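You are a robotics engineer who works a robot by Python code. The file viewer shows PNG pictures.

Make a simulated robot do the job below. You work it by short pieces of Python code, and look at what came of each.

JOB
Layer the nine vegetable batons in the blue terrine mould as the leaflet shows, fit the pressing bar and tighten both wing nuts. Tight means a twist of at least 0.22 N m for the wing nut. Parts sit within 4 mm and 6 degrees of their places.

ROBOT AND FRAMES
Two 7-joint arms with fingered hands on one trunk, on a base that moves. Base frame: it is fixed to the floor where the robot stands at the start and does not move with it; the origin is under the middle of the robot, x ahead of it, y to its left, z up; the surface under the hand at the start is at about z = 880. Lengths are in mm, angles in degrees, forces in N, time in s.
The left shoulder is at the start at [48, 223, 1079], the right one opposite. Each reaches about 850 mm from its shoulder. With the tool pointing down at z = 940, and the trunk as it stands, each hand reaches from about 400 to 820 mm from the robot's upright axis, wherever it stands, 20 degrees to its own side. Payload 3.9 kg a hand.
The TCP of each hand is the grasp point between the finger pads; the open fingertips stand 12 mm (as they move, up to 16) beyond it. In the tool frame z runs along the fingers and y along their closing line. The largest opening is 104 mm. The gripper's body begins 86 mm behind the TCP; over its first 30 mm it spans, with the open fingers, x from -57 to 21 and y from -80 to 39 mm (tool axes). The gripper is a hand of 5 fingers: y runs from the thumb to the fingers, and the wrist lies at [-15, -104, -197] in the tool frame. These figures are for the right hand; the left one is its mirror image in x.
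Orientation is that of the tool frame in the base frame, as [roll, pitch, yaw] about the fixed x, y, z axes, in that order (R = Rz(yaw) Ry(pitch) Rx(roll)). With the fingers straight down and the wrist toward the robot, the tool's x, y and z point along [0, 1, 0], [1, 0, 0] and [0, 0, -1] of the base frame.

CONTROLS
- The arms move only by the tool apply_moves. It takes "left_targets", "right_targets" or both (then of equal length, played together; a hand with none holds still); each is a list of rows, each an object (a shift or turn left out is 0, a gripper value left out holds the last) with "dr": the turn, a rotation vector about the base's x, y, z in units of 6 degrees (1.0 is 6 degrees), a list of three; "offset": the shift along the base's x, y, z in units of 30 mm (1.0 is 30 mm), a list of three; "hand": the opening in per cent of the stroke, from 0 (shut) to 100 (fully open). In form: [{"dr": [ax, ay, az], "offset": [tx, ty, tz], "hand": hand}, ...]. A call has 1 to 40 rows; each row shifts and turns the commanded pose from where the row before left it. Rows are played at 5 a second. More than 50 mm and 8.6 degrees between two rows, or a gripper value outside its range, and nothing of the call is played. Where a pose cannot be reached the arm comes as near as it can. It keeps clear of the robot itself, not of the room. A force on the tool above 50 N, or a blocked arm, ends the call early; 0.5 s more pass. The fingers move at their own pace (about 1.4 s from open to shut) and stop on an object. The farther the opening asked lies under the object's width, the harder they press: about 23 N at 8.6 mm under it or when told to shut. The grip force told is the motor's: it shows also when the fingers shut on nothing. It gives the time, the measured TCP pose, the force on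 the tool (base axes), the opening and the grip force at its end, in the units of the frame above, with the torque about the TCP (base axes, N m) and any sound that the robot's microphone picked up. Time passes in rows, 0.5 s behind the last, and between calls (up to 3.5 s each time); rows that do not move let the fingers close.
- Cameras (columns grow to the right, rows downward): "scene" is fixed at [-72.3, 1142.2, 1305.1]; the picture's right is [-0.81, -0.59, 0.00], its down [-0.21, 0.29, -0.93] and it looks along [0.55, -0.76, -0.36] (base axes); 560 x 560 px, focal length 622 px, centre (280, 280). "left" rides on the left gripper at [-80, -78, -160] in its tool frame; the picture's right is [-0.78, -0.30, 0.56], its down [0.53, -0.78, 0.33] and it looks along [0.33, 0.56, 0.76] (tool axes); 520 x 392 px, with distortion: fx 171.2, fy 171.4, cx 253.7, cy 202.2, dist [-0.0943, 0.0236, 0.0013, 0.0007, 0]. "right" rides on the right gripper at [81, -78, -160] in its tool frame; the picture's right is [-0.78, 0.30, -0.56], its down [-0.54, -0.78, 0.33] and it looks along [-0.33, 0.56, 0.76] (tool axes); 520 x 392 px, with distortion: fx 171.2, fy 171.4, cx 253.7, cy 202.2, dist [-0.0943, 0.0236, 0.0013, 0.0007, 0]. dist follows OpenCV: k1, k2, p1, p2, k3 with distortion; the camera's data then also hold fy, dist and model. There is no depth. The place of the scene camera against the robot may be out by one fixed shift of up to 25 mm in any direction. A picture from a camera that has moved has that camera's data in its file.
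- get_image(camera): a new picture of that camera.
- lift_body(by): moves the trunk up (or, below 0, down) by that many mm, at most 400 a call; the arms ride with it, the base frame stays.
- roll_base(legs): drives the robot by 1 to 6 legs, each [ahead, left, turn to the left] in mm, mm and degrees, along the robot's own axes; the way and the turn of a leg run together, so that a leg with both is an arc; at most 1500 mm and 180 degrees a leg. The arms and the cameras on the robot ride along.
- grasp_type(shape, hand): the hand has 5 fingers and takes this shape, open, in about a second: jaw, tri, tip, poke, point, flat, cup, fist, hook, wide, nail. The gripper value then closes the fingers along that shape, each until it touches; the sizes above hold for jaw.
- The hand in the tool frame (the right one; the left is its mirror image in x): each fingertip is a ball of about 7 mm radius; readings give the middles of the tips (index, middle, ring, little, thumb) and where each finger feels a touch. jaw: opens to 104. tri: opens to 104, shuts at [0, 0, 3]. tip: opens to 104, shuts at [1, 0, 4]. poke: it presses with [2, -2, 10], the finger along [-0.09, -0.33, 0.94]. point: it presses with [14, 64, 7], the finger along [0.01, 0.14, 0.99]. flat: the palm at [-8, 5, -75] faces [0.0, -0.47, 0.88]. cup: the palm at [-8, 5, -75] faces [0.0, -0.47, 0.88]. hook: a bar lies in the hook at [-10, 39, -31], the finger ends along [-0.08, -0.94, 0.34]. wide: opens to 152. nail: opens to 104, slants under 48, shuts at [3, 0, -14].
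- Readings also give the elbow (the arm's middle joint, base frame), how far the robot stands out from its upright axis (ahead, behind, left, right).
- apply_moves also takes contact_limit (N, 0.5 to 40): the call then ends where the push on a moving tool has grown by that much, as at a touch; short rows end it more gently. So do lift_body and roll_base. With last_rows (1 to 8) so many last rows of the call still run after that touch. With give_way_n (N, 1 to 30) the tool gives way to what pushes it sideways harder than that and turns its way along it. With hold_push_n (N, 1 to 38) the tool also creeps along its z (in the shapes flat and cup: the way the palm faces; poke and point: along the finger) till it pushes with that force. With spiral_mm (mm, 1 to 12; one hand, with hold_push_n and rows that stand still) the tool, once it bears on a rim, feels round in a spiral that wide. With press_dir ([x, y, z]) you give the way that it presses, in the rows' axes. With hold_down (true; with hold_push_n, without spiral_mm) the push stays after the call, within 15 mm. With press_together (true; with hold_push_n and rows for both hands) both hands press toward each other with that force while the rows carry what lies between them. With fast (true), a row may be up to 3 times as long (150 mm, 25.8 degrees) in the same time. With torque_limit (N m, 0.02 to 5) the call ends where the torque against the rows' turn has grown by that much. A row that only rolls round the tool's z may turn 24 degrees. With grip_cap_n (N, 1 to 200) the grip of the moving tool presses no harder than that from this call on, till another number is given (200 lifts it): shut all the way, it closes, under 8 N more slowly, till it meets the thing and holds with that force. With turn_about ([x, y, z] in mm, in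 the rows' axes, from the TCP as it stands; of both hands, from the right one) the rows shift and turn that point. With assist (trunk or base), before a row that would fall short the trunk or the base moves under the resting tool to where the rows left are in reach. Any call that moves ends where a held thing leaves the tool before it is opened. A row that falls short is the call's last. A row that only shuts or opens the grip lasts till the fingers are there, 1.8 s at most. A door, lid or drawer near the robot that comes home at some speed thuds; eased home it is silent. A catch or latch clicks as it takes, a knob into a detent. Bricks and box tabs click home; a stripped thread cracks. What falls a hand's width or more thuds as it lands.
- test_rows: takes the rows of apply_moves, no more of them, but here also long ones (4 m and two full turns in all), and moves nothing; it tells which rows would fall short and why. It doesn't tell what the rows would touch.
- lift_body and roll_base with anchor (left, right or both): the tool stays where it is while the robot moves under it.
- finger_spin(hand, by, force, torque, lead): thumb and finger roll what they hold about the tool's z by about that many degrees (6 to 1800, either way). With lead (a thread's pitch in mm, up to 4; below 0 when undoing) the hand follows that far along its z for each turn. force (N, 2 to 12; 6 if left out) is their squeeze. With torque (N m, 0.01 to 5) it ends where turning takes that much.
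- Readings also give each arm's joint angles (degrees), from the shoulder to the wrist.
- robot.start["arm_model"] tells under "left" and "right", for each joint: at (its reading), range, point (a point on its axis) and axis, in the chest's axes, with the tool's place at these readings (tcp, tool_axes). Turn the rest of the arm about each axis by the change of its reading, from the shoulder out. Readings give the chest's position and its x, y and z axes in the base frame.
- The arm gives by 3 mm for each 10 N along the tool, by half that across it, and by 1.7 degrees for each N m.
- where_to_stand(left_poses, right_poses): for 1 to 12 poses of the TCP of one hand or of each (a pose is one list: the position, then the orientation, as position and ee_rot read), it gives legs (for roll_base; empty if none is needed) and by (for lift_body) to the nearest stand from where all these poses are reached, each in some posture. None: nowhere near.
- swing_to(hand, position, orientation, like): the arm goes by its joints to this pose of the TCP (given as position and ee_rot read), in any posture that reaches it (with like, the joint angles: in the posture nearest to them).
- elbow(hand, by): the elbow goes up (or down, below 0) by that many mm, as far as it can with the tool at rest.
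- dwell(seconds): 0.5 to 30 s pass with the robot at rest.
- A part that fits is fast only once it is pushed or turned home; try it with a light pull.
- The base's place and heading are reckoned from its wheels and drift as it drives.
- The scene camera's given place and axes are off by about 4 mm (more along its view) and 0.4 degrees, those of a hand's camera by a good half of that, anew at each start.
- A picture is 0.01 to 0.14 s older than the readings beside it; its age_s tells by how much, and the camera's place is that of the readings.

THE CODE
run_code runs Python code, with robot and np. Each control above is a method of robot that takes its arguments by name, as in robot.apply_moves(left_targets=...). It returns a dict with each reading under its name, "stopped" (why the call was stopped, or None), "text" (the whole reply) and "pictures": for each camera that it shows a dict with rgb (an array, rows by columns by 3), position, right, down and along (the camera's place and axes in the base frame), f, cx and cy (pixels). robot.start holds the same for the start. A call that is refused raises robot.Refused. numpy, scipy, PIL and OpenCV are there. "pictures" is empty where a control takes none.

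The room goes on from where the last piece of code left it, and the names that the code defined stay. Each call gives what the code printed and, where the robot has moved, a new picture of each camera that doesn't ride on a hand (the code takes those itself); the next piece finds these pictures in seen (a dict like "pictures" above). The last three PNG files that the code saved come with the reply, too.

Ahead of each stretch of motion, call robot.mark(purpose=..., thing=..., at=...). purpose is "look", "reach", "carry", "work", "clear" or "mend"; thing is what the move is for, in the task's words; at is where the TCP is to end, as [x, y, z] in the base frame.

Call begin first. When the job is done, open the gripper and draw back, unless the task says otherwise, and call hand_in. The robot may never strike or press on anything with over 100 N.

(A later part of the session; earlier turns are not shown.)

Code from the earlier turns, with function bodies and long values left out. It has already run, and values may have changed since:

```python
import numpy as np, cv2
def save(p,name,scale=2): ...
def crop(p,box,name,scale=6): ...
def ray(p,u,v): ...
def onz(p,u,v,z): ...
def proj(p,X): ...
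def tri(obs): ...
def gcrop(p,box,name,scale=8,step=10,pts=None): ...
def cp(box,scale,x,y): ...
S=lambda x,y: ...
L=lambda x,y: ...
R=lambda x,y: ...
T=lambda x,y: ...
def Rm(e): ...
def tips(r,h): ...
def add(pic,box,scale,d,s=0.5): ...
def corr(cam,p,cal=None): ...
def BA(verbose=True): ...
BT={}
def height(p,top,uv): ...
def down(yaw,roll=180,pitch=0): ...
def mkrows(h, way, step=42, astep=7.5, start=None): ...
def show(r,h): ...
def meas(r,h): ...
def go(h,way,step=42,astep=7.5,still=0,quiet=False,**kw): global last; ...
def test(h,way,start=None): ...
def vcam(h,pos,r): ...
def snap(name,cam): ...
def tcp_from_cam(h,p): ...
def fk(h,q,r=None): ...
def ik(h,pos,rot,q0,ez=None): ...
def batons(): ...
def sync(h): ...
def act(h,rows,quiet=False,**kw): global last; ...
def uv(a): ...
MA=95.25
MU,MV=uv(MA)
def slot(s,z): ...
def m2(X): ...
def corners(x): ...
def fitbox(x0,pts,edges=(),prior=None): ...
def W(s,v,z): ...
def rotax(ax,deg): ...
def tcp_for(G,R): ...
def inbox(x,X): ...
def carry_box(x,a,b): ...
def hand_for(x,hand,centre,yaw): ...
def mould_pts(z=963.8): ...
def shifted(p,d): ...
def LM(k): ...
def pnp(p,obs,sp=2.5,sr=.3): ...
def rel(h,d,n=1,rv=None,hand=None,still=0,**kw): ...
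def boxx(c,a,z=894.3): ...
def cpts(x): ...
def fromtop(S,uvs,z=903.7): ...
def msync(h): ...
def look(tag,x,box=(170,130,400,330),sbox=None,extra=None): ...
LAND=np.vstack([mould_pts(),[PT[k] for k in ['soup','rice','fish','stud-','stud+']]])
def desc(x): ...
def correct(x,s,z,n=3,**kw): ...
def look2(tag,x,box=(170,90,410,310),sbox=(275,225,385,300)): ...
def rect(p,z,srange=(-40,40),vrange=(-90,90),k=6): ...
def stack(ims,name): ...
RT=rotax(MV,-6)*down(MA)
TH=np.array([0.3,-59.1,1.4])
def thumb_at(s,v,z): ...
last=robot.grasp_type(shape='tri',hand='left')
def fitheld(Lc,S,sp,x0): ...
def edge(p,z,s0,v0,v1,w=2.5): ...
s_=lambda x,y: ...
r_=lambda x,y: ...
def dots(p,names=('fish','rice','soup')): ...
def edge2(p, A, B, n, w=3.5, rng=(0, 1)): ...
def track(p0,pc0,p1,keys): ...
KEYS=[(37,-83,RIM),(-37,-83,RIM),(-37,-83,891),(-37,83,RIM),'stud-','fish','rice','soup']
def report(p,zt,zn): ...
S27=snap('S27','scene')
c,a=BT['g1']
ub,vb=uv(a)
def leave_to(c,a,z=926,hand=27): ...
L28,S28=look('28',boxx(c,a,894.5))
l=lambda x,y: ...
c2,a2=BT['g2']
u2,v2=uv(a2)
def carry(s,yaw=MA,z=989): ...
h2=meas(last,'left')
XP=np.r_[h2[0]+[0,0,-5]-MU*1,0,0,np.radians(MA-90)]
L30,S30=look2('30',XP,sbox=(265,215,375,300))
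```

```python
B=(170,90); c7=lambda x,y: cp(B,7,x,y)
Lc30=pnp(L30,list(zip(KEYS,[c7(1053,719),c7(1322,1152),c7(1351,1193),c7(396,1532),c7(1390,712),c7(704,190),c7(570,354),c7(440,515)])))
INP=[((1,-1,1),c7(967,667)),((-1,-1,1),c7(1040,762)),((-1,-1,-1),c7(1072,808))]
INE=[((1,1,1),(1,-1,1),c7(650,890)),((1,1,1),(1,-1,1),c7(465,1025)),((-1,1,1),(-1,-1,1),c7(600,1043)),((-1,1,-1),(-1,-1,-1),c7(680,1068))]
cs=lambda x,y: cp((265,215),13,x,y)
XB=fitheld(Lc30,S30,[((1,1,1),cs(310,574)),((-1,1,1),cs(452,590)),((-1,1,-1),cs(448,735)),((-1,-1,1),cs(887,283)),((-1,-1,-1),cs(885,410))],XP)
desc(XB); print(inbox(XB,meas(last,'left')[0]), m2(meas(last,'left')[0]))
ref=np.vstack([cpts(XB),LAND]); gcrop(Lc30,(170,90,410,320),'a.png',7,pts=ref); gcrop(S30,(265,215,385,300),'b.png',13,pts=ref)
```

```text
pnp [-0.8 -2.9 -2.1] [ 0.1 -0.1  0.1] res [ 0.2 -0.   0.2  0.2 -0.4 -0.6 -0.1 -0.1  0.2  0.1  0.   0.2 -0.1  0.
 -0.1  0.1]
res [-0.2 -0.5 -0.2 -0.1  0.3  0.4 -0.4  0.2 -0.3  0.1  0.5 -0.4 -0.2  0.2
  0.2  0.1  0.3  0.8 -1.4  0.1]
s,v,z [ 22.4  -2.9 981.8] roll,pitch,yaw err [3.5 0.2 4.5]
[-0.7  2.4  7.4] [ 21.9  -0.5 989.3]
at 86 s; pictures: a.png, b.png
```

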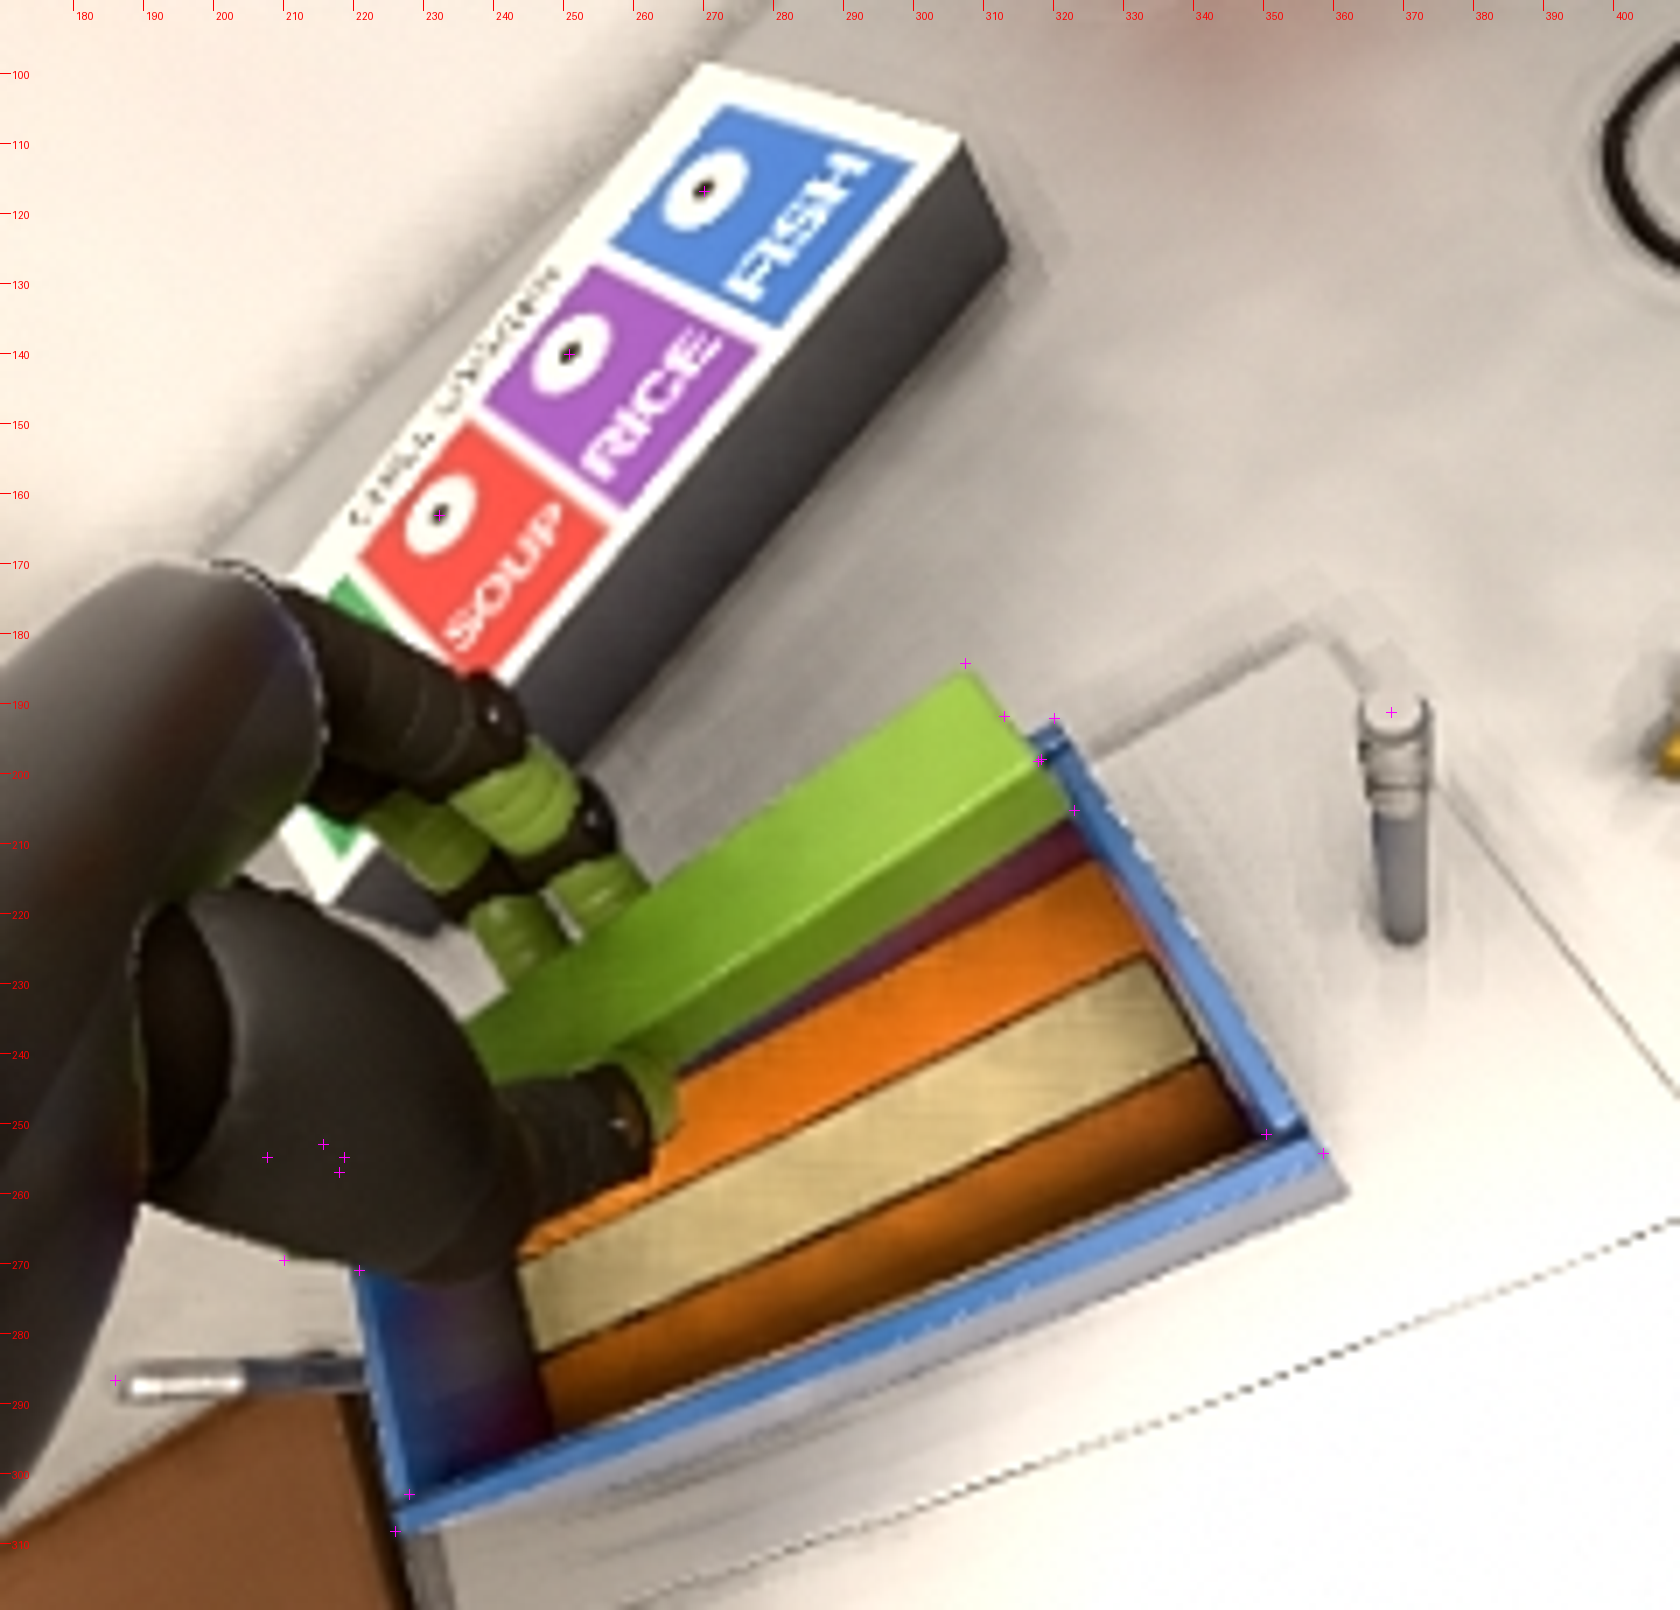

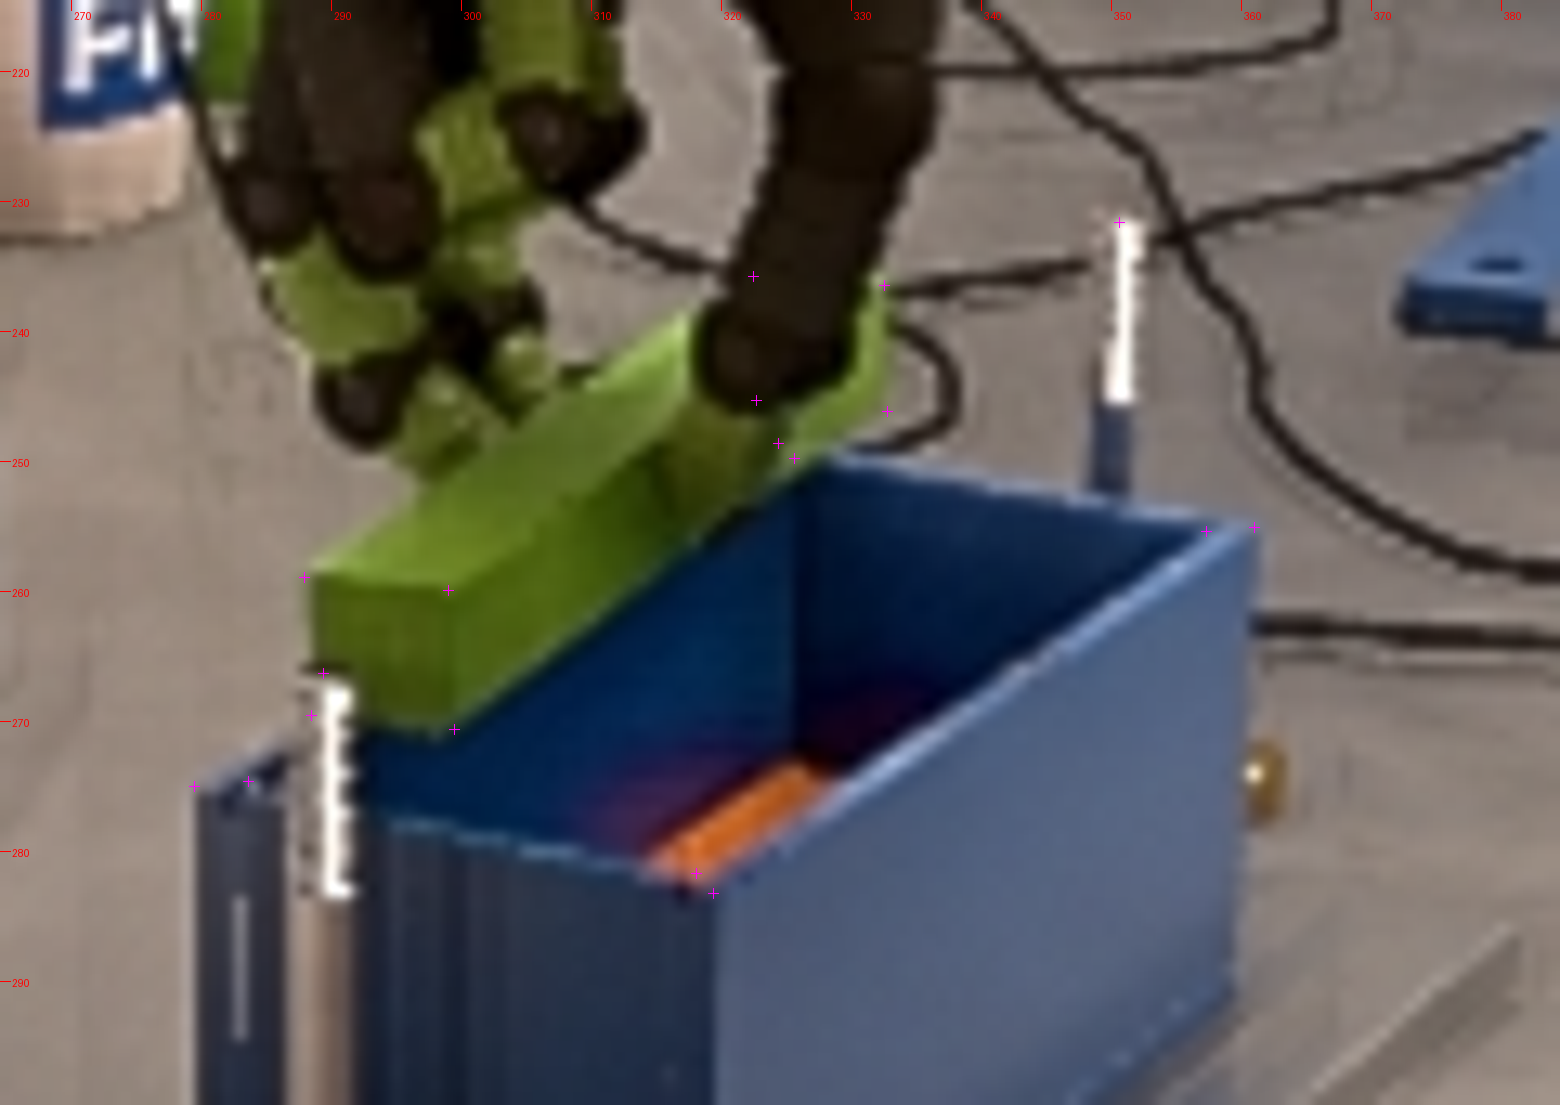

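```python
robot.mark(purpose='carry',thing='green baton',at=W(20.5,2,979).tolist())
XP=correct(XB,20.3,971)
L31,S31=look2('31',XP,box=(170,90,410,320),sbox=(265,215,385,300))
```

```text
t 87.4 stopped None
  left_position [466.0, 283.1, 977.9]
  left_ee_rot [176.4, -0.1, 92.0]
  left_force [0.4, -0.6, -0.4]
  left_moment [0.0, 0.05, 0.0]
  left_finger_gap 15.4
  left_gripper_force 15.1
  left_shape tri
  left_fingertips [[-9.7, 16.8, 3.5], [7.9, 15.3, 3.8], [25.1, -5.0, -66.5], [37.1, -5.4, -69.9], [-0.6, -13.3, 2.6]]
  left_touch [[-9.4, 10.6, 4.1], [7.9, 9.8, 3.7], None, None, [0.2, -8.8, 3.0]]
  left_joint angles [-11.5, 128.3, 21.6, 125.9, 78.6, -45.8, 69.2]
  left joints allow a turn about the tool's z of [210.0, -120.0]
[ 19.2   4.4 977.9] aim [ 19.6   2.4 978.4]
at 87 s; pictures: scene, a.png, b.png
```

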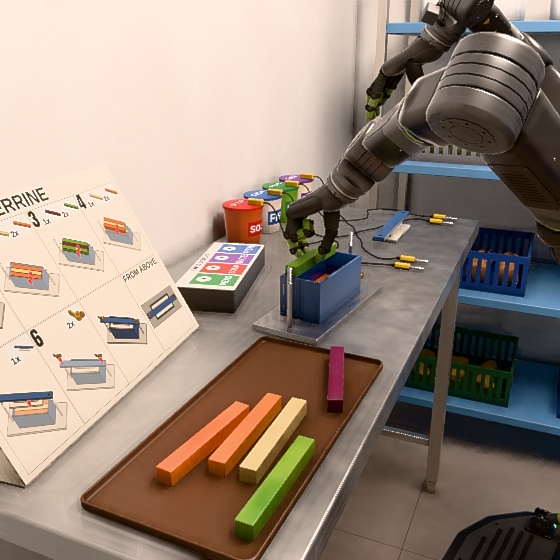

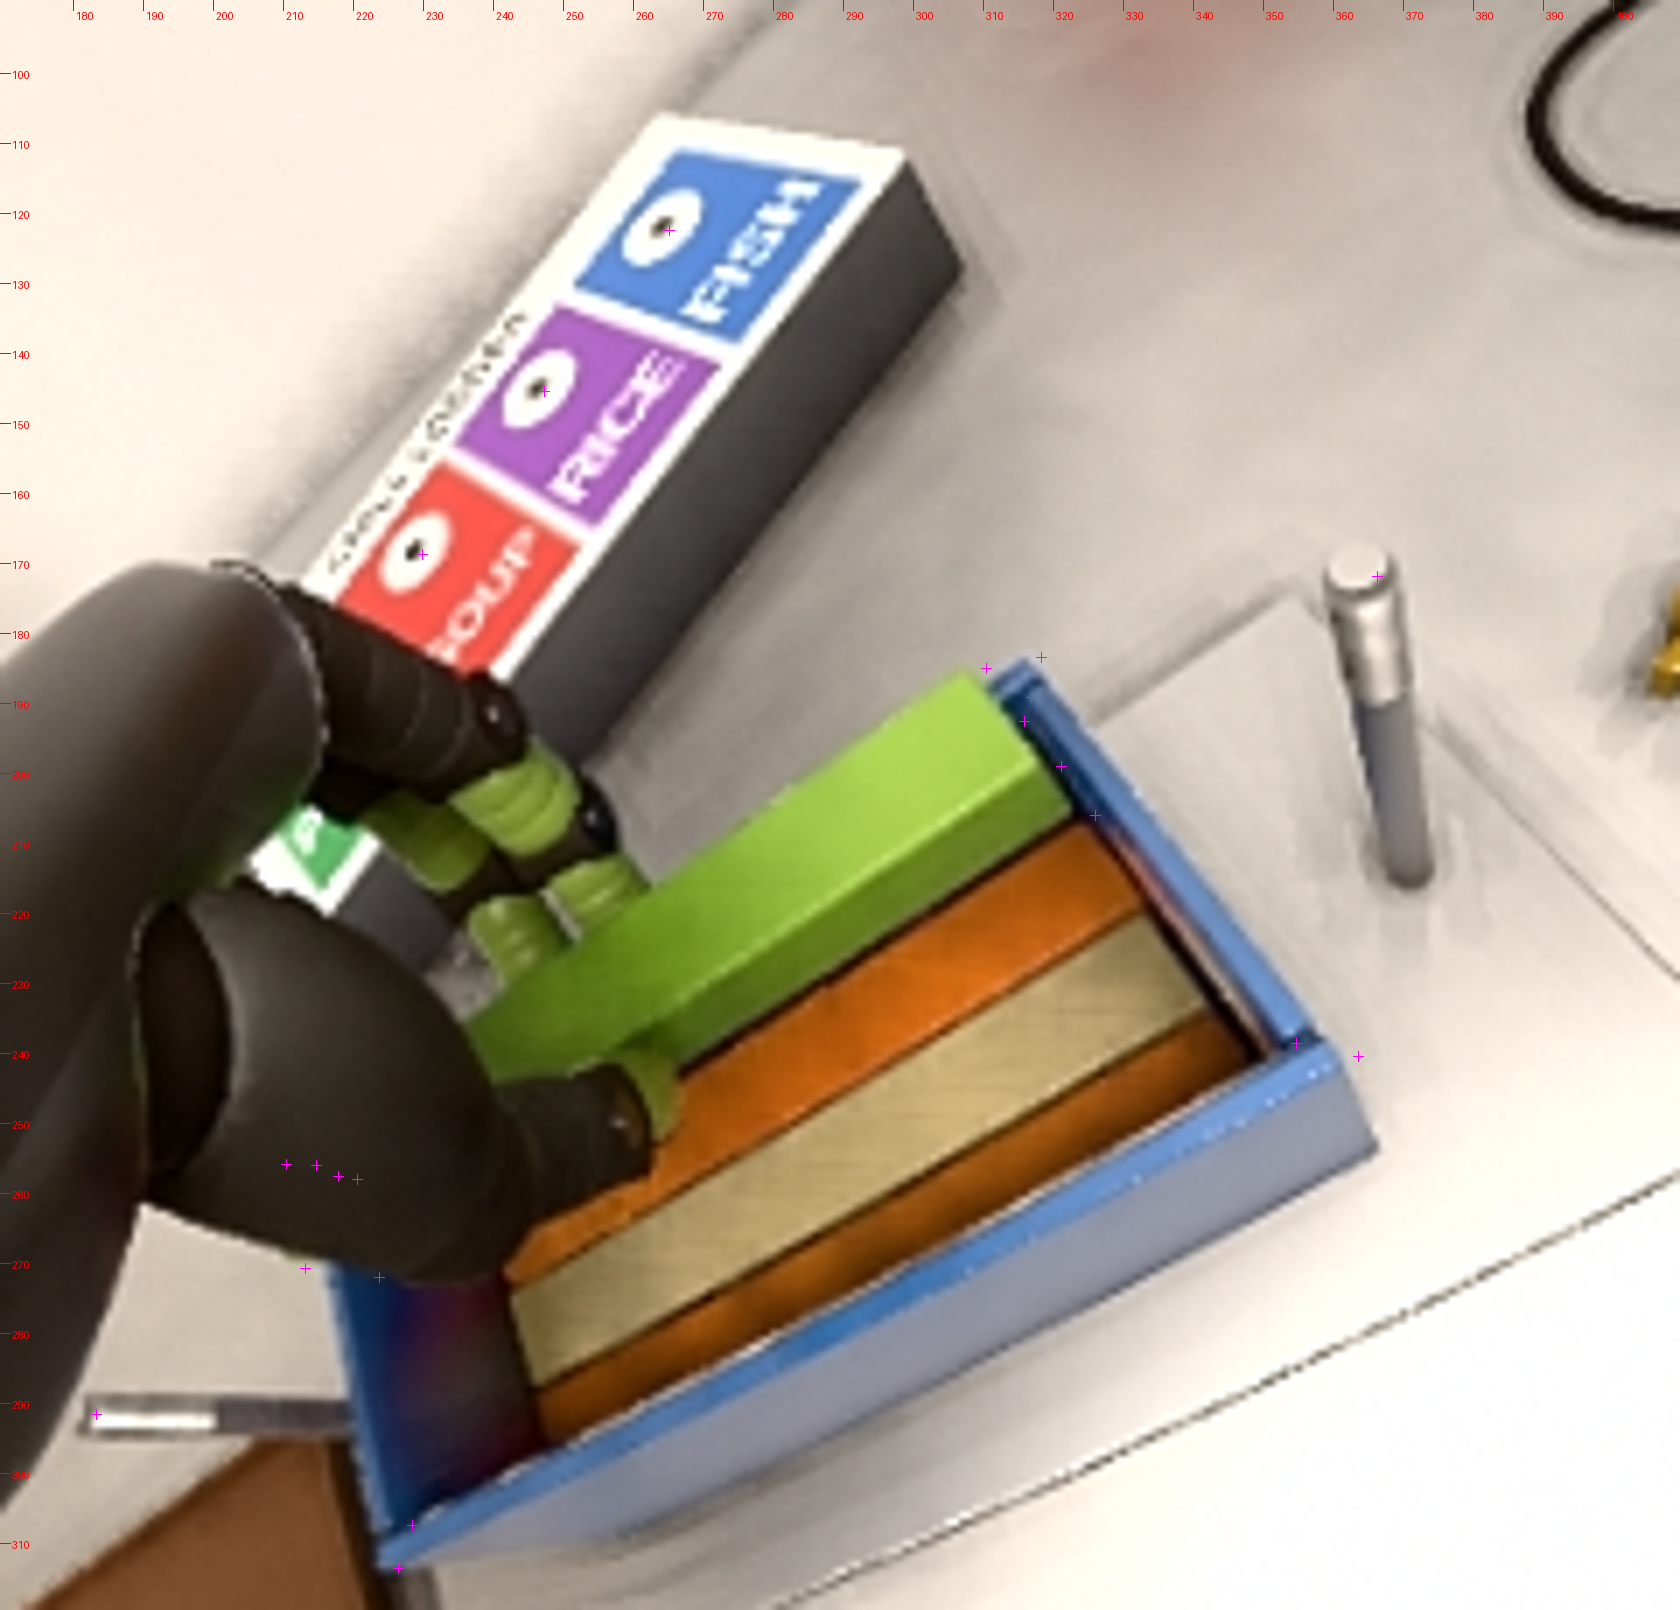

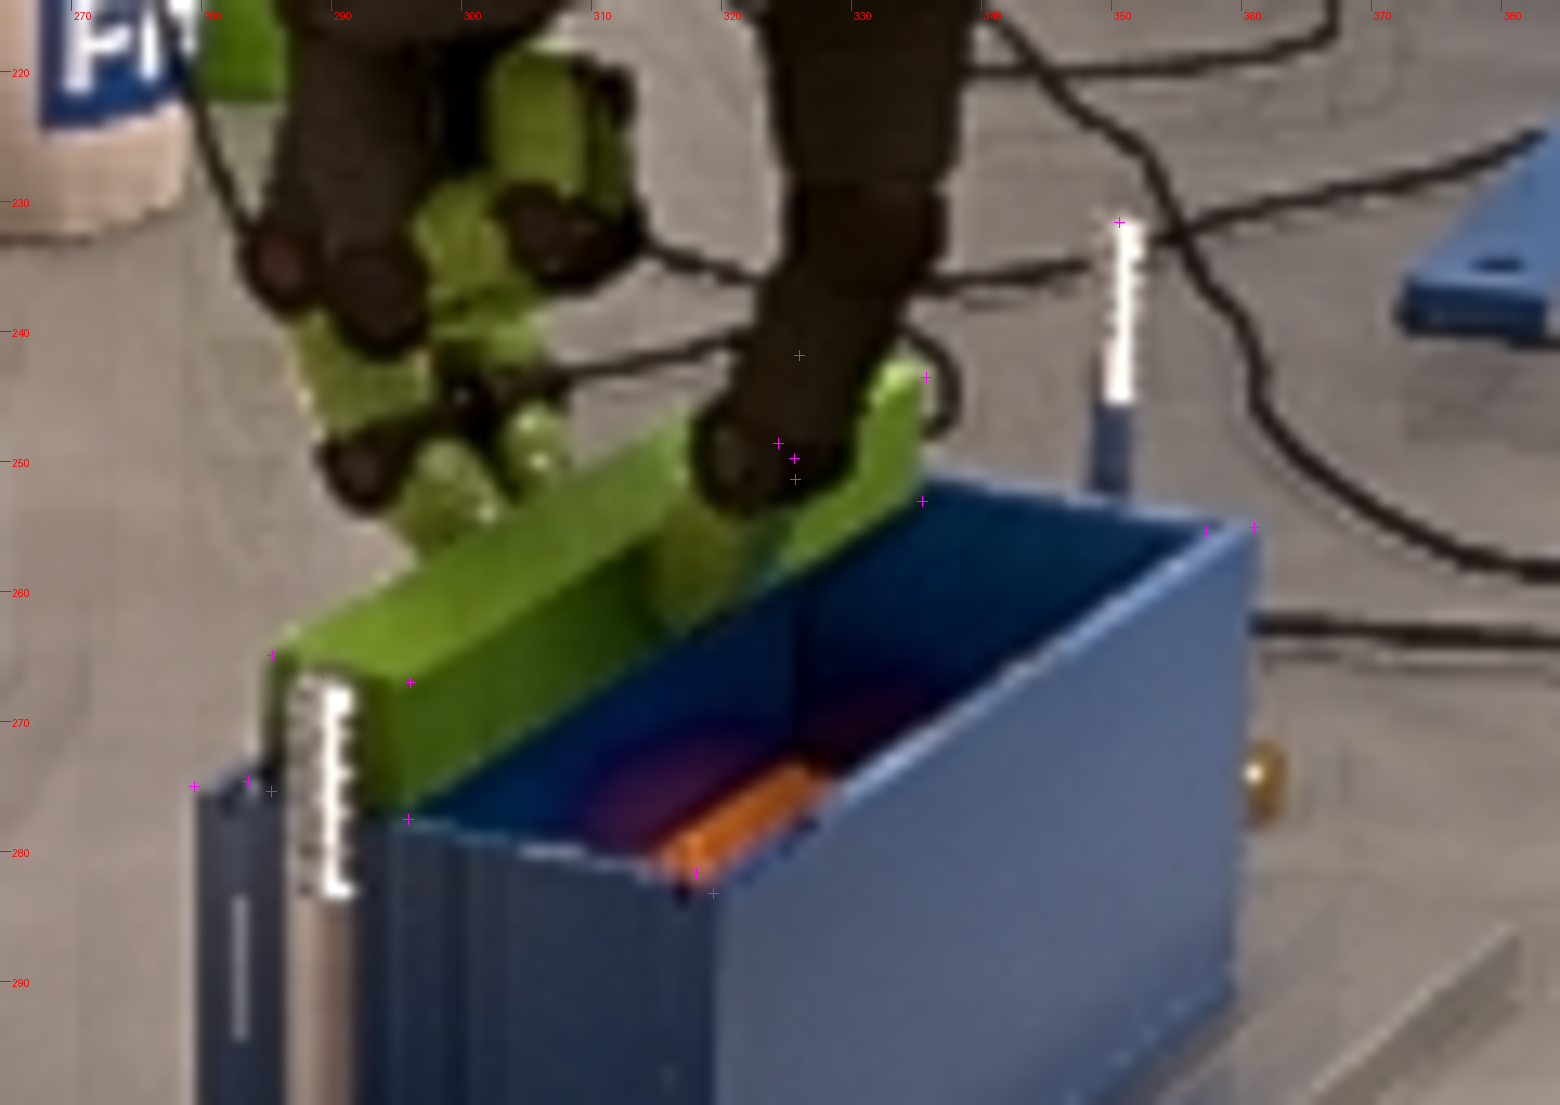

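```python
Lc31=pnp(L31,list(zip(KEYS,[c7(1026,658),c7(1336,1050),c7(1379,1150),c7(377,1567),c7(1358,566),c7(661,228),c7(538,389),c7(414,551)])))
XB=fitheld(Lc31,S31,[((1,1,1),cs(265,650)),((-1,-1,1),cs(922,372)),((-1,-1,-1),cs(922,492))],XP)
desc(XB)
print([edge(Lc31,XB[2]+9.2,XB[0]*0+30.5,*r) for r in [(-70,-50),(-45,-25),(5,25)]],[edge(Lc31,XB[2]-9.2,10.5,*r) for r in [(-70,-50),(-45,-25)]])
R31=snap('R31','right'); u=proj(R31,W(0,0,960))[0].astype(int); gcrop(R31,(u[0]-70,u[1]-60,u[0]+70,u[1]+60),'a.png',9,pts=np.vstack([cpts(XB),LAND]))
```

```text
pnp [-1.5 -1.5 -2.9] [-0.1 -0.2  0.1] res [-0.1 -0.8  0.5  0.5 -0.2 -0.8 -0.  -0.1 -0.   0.4  0.1  0.1 -0.2  0.1
  0.   0.2]
res [-0.2 -0.5 -0.5 -0.4  0.5  0.7  0.1  0.1  0.1  0.   0.1  0.4  0.3  0.9
 -1.  -0.2]
s,v,z [ 20.5   0.4 971.6] roll,pitch,yaw err [ 2.1  0.2 -0.2]
[29.95, 29.95, 30.55] [10.35, 8.6]
at 87 s; pictures: a.png
```

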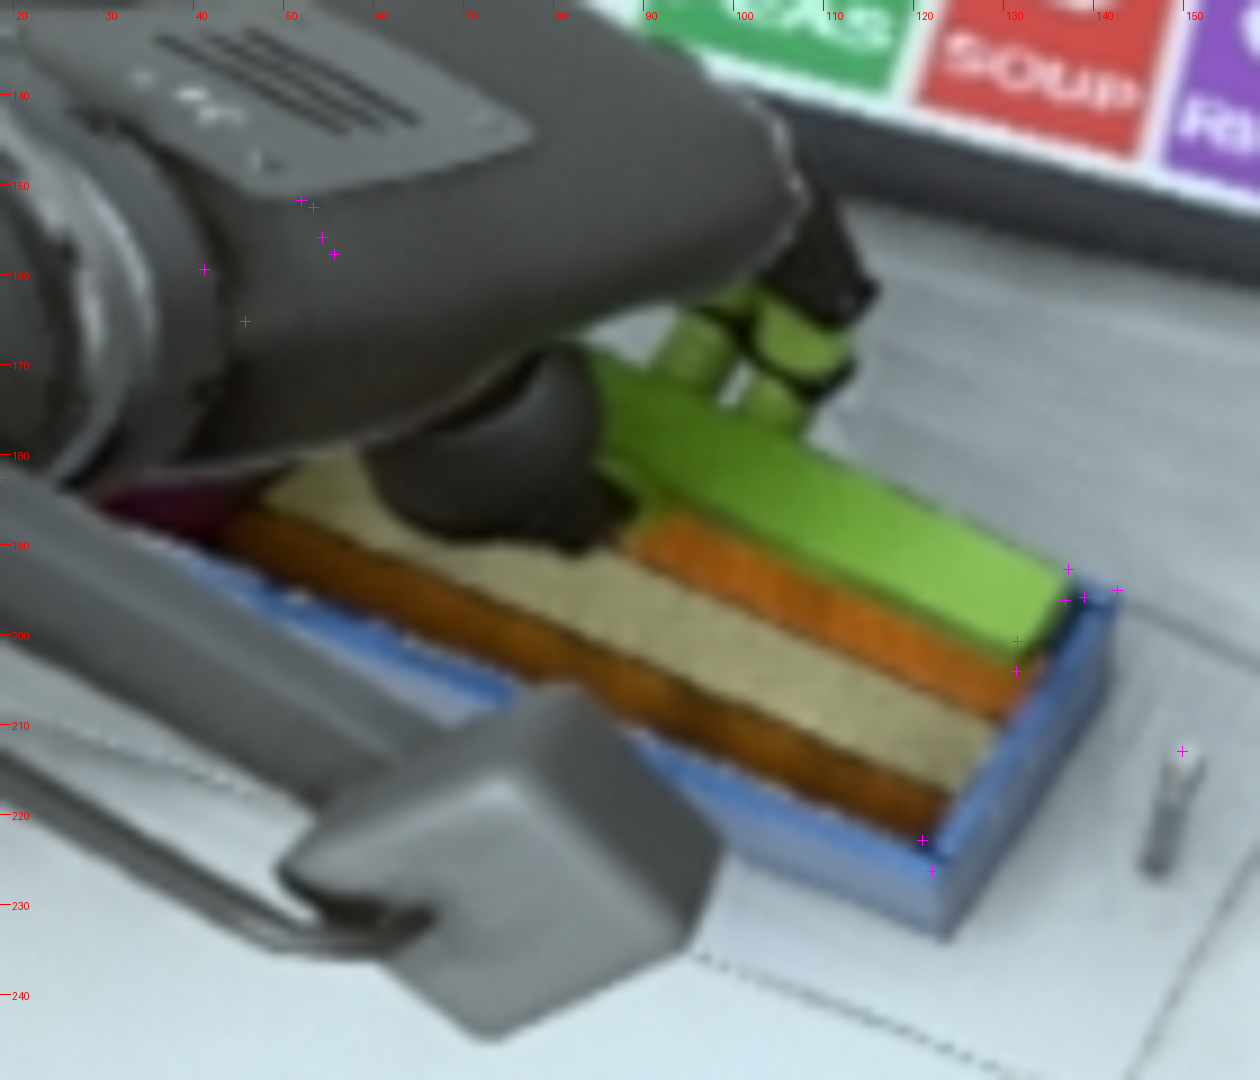

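```python
robot.mark(purpose='clear',thing='green baton',at=last['left_position'])
act('left',[{'hand':32}])
L32=snap('L32','left'); S32=snap('S32','scene')
Lc32=pnp(L32,track(L31,Lc31,L32,KEYS))
gcrop(Lc32,(170,140,410,320),'a.png',7)
stack([rect(Lc32,936),],'b.png')
```

```text
t 89.1 stopped None
  left_position [466.1, 283.4, 977.5]
  left_ee_rot [176.4, -0.1, 92.0]
  left_force [0.6, -0.3, -0.8]
  left_mean force [0.0, -0.21, -0.3]
  left_moment [0.02, 0.02, -0.01]
  left_finger_gap 31.7
  left_gripper_force 0.1
  left_shape tri
  left_fingertips [[-9.4, 24.0, 3.2], [8.8, 23.0, 3.7], [25.1, -5.7, -57.2], [36.2, -7.1, -61.3], [-0.2, -25.2, 2.6]]
  left_joint angles [-11.6, 128.3, 21.6, 125.9, 78.5, -45.8, 69.2]
  left joints allow a turn about the tool's z of [210.0, -120.0]
pnp [-1.3 -1.6 -2.6] [-0.1 -0.1  0.1] res [ 0.   0.1  0.  -0.  -0.1 -0.1  0.1  0.1  0.1  0.  -0.  -0.1 -0.  -0.
 -0.   0. ]
at 89 s; pictures: scene, a.png, b.png
```

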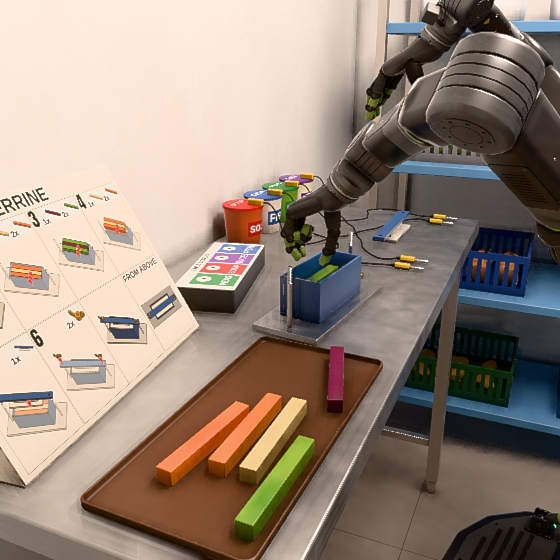

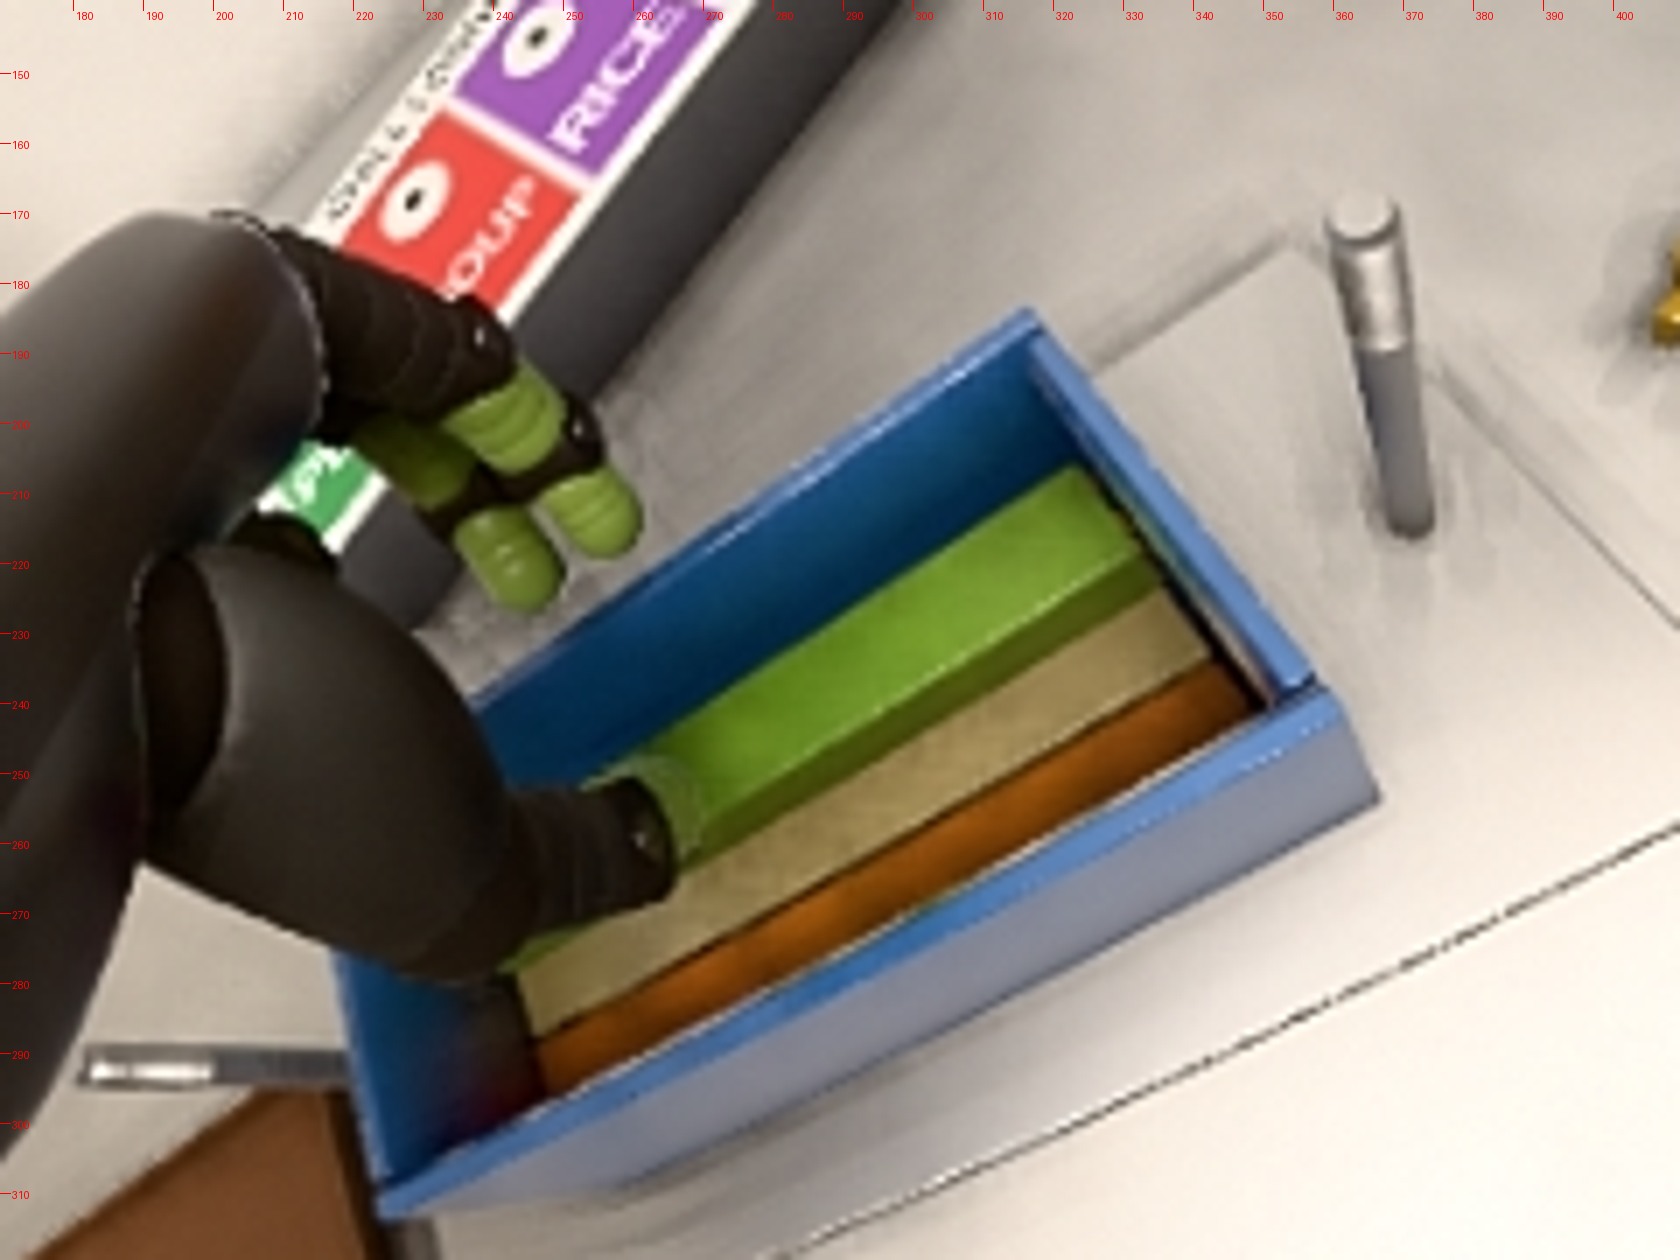

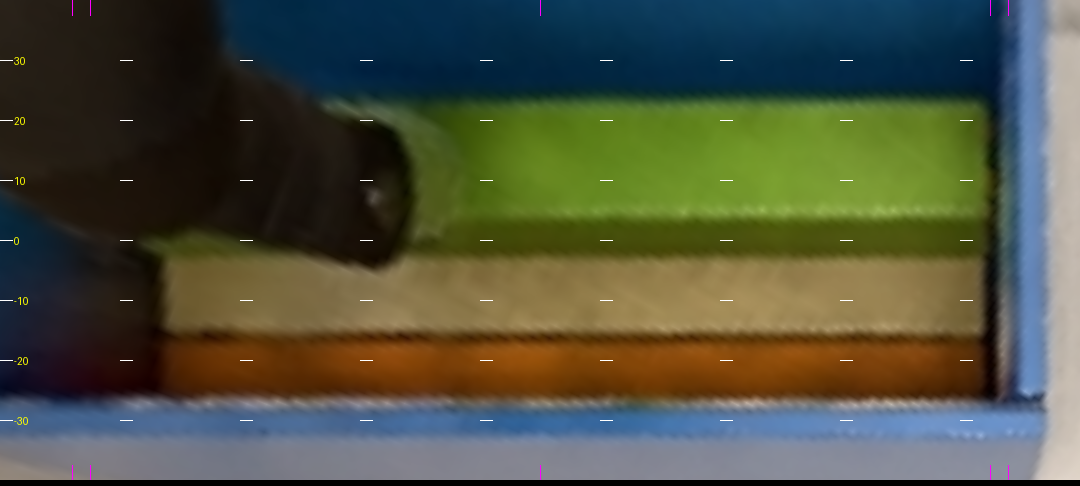

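```python
print(RT.as_euler('xyz',degrees=True),TH)
print([edge(Lc32,936,24,*r) for r in [(-70,-50),(-45,-25),(-20,5)]])
print([m2(t) for t in tips(last,'left')])
gcrop(S32,(265,195,385,300),'b.png',12,pts=np.vstack([tips(last,'left'),LAND,[W(s,0,tips(last,'left')[4,2]+32) for s in (-10,-20,-30)]]))
R32=snap('R32','right'); gcrop(R32,(20,130,160,250),'a.png',9,pts=tips(last,'left'))
```

```text
[174.    0.   95.2] [  0.3 -59.1   1.4]
[23.3, 23.3, 23.3]
[array([ 42.9,  -6.1, 975.8]), array([ 43. ,  12.1, 975.3]), array([  11.5,   30.1, 1034.3]), array([  10.4,   41.3, 1038.3]), array([ -5.7,   5.9, 973.3])]
at 89 s; pictures: b.png, a.png
```

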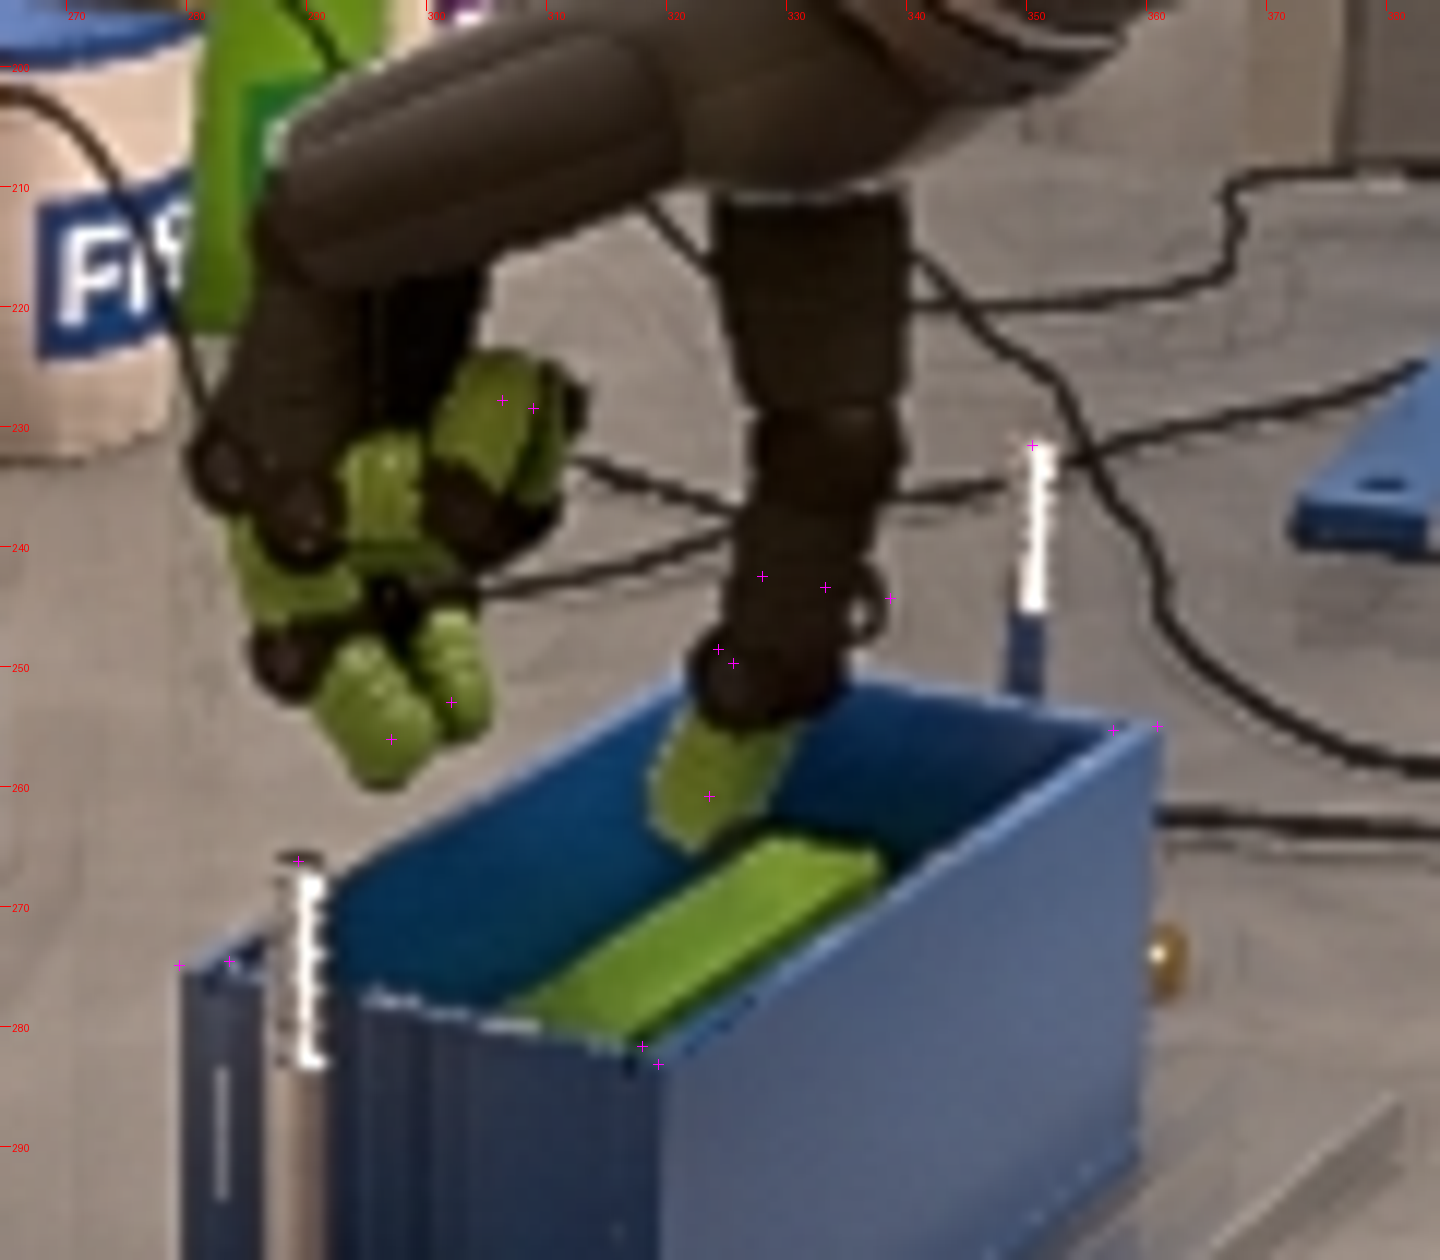

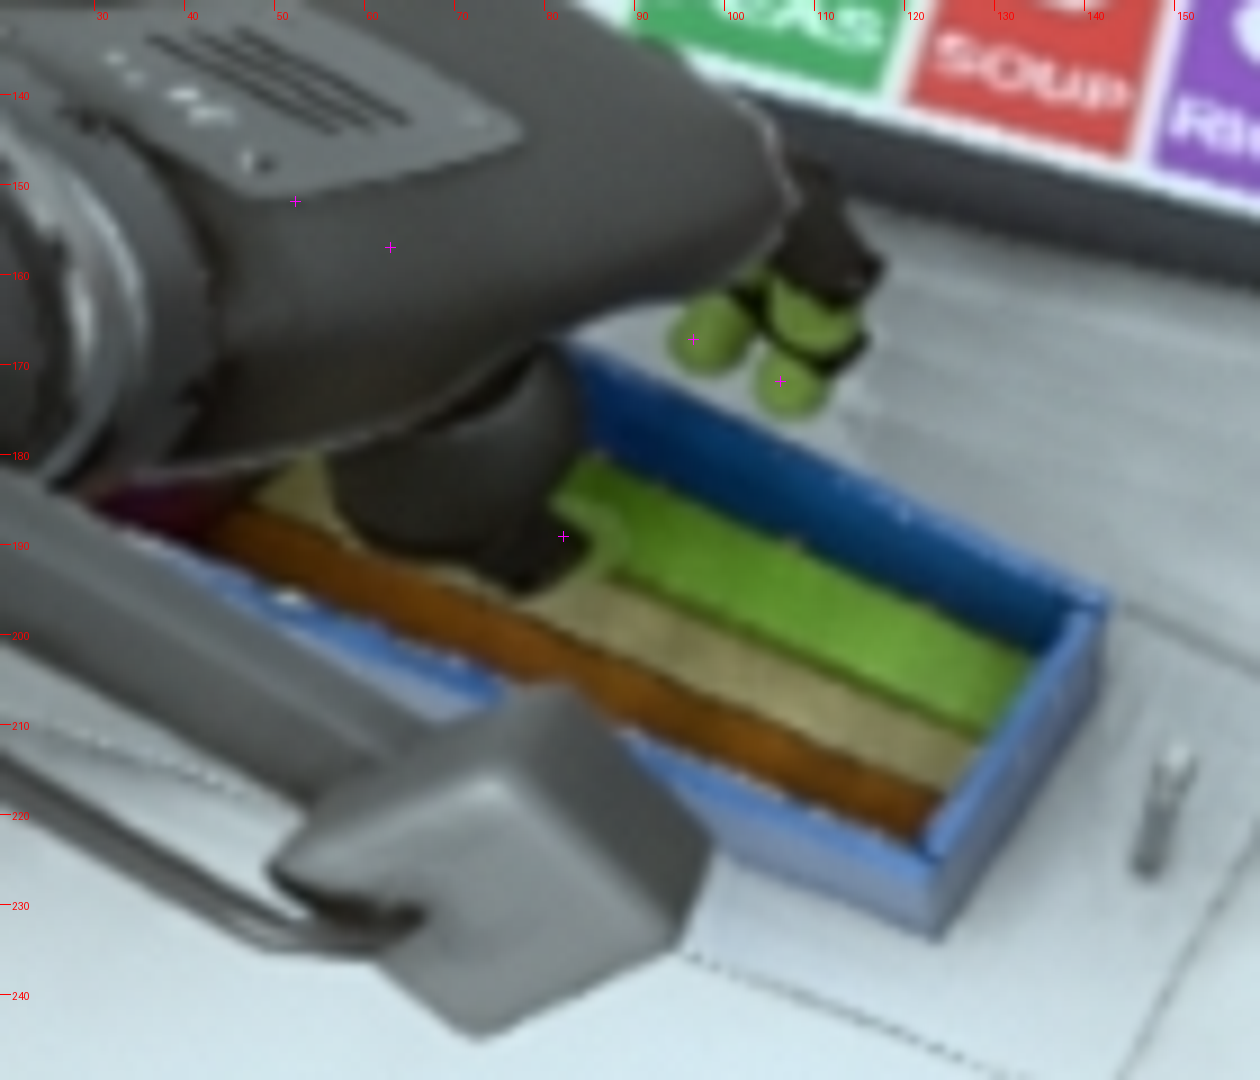

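```python
robot.mark(purpose='work',thing='green baton',at=thumb_at(4,2,933).tolist())
msync('left')
go('left',[(thumb_at(-8,2,975),RT,100,8)],still=1)
print([m2(t) for t in tips(last,'left')])
S33=snap('S33','scene'); gcrop(S33,(225,185,385,310),'b.png',9,pts=np.vstack([tips(last,'left'),LAND]))
```

```text
t 90.4 stopped None
  left_position [500.4, 282.4, 982.9]
  left_ee_rot [174.1, -0.2, 95.2]
  left_force [-0.6, -0.2, 0.3]
  left_moment [-0.03, -0.01, 0.0]
  left_finger_gap 96.2
  left_gripper_force 0.0
  left_shape tri
  left_fingertips [[-8.1, 58.8, 3.2], [9.4, 59.2, 2.7], [25.9, -6.9, -54.9], [36.4, -7.6, -62.3], [0.3, -59.6, 2.5]]
  left_joint angles [-16.3, 131.9, 24.0, 121.2, 75.6, -44.7, 74.3]
  left joints allow a turn about the tool's z of [180.0, -110.0]
  rows 5 cmd [497.6 283.3 982.6] err [ 2.8 -0.9  0.3]
[array([112.2,  -7.6, 985.7]), array([112.5,   9.9, 986.3]), array([  40.9,   26.2, 1036.9]), array([  39.4,   36.7, 1044.2]), array([ -5.7,   0.9, 974.3])]
at 90 s; pictures: scene, b.png
```

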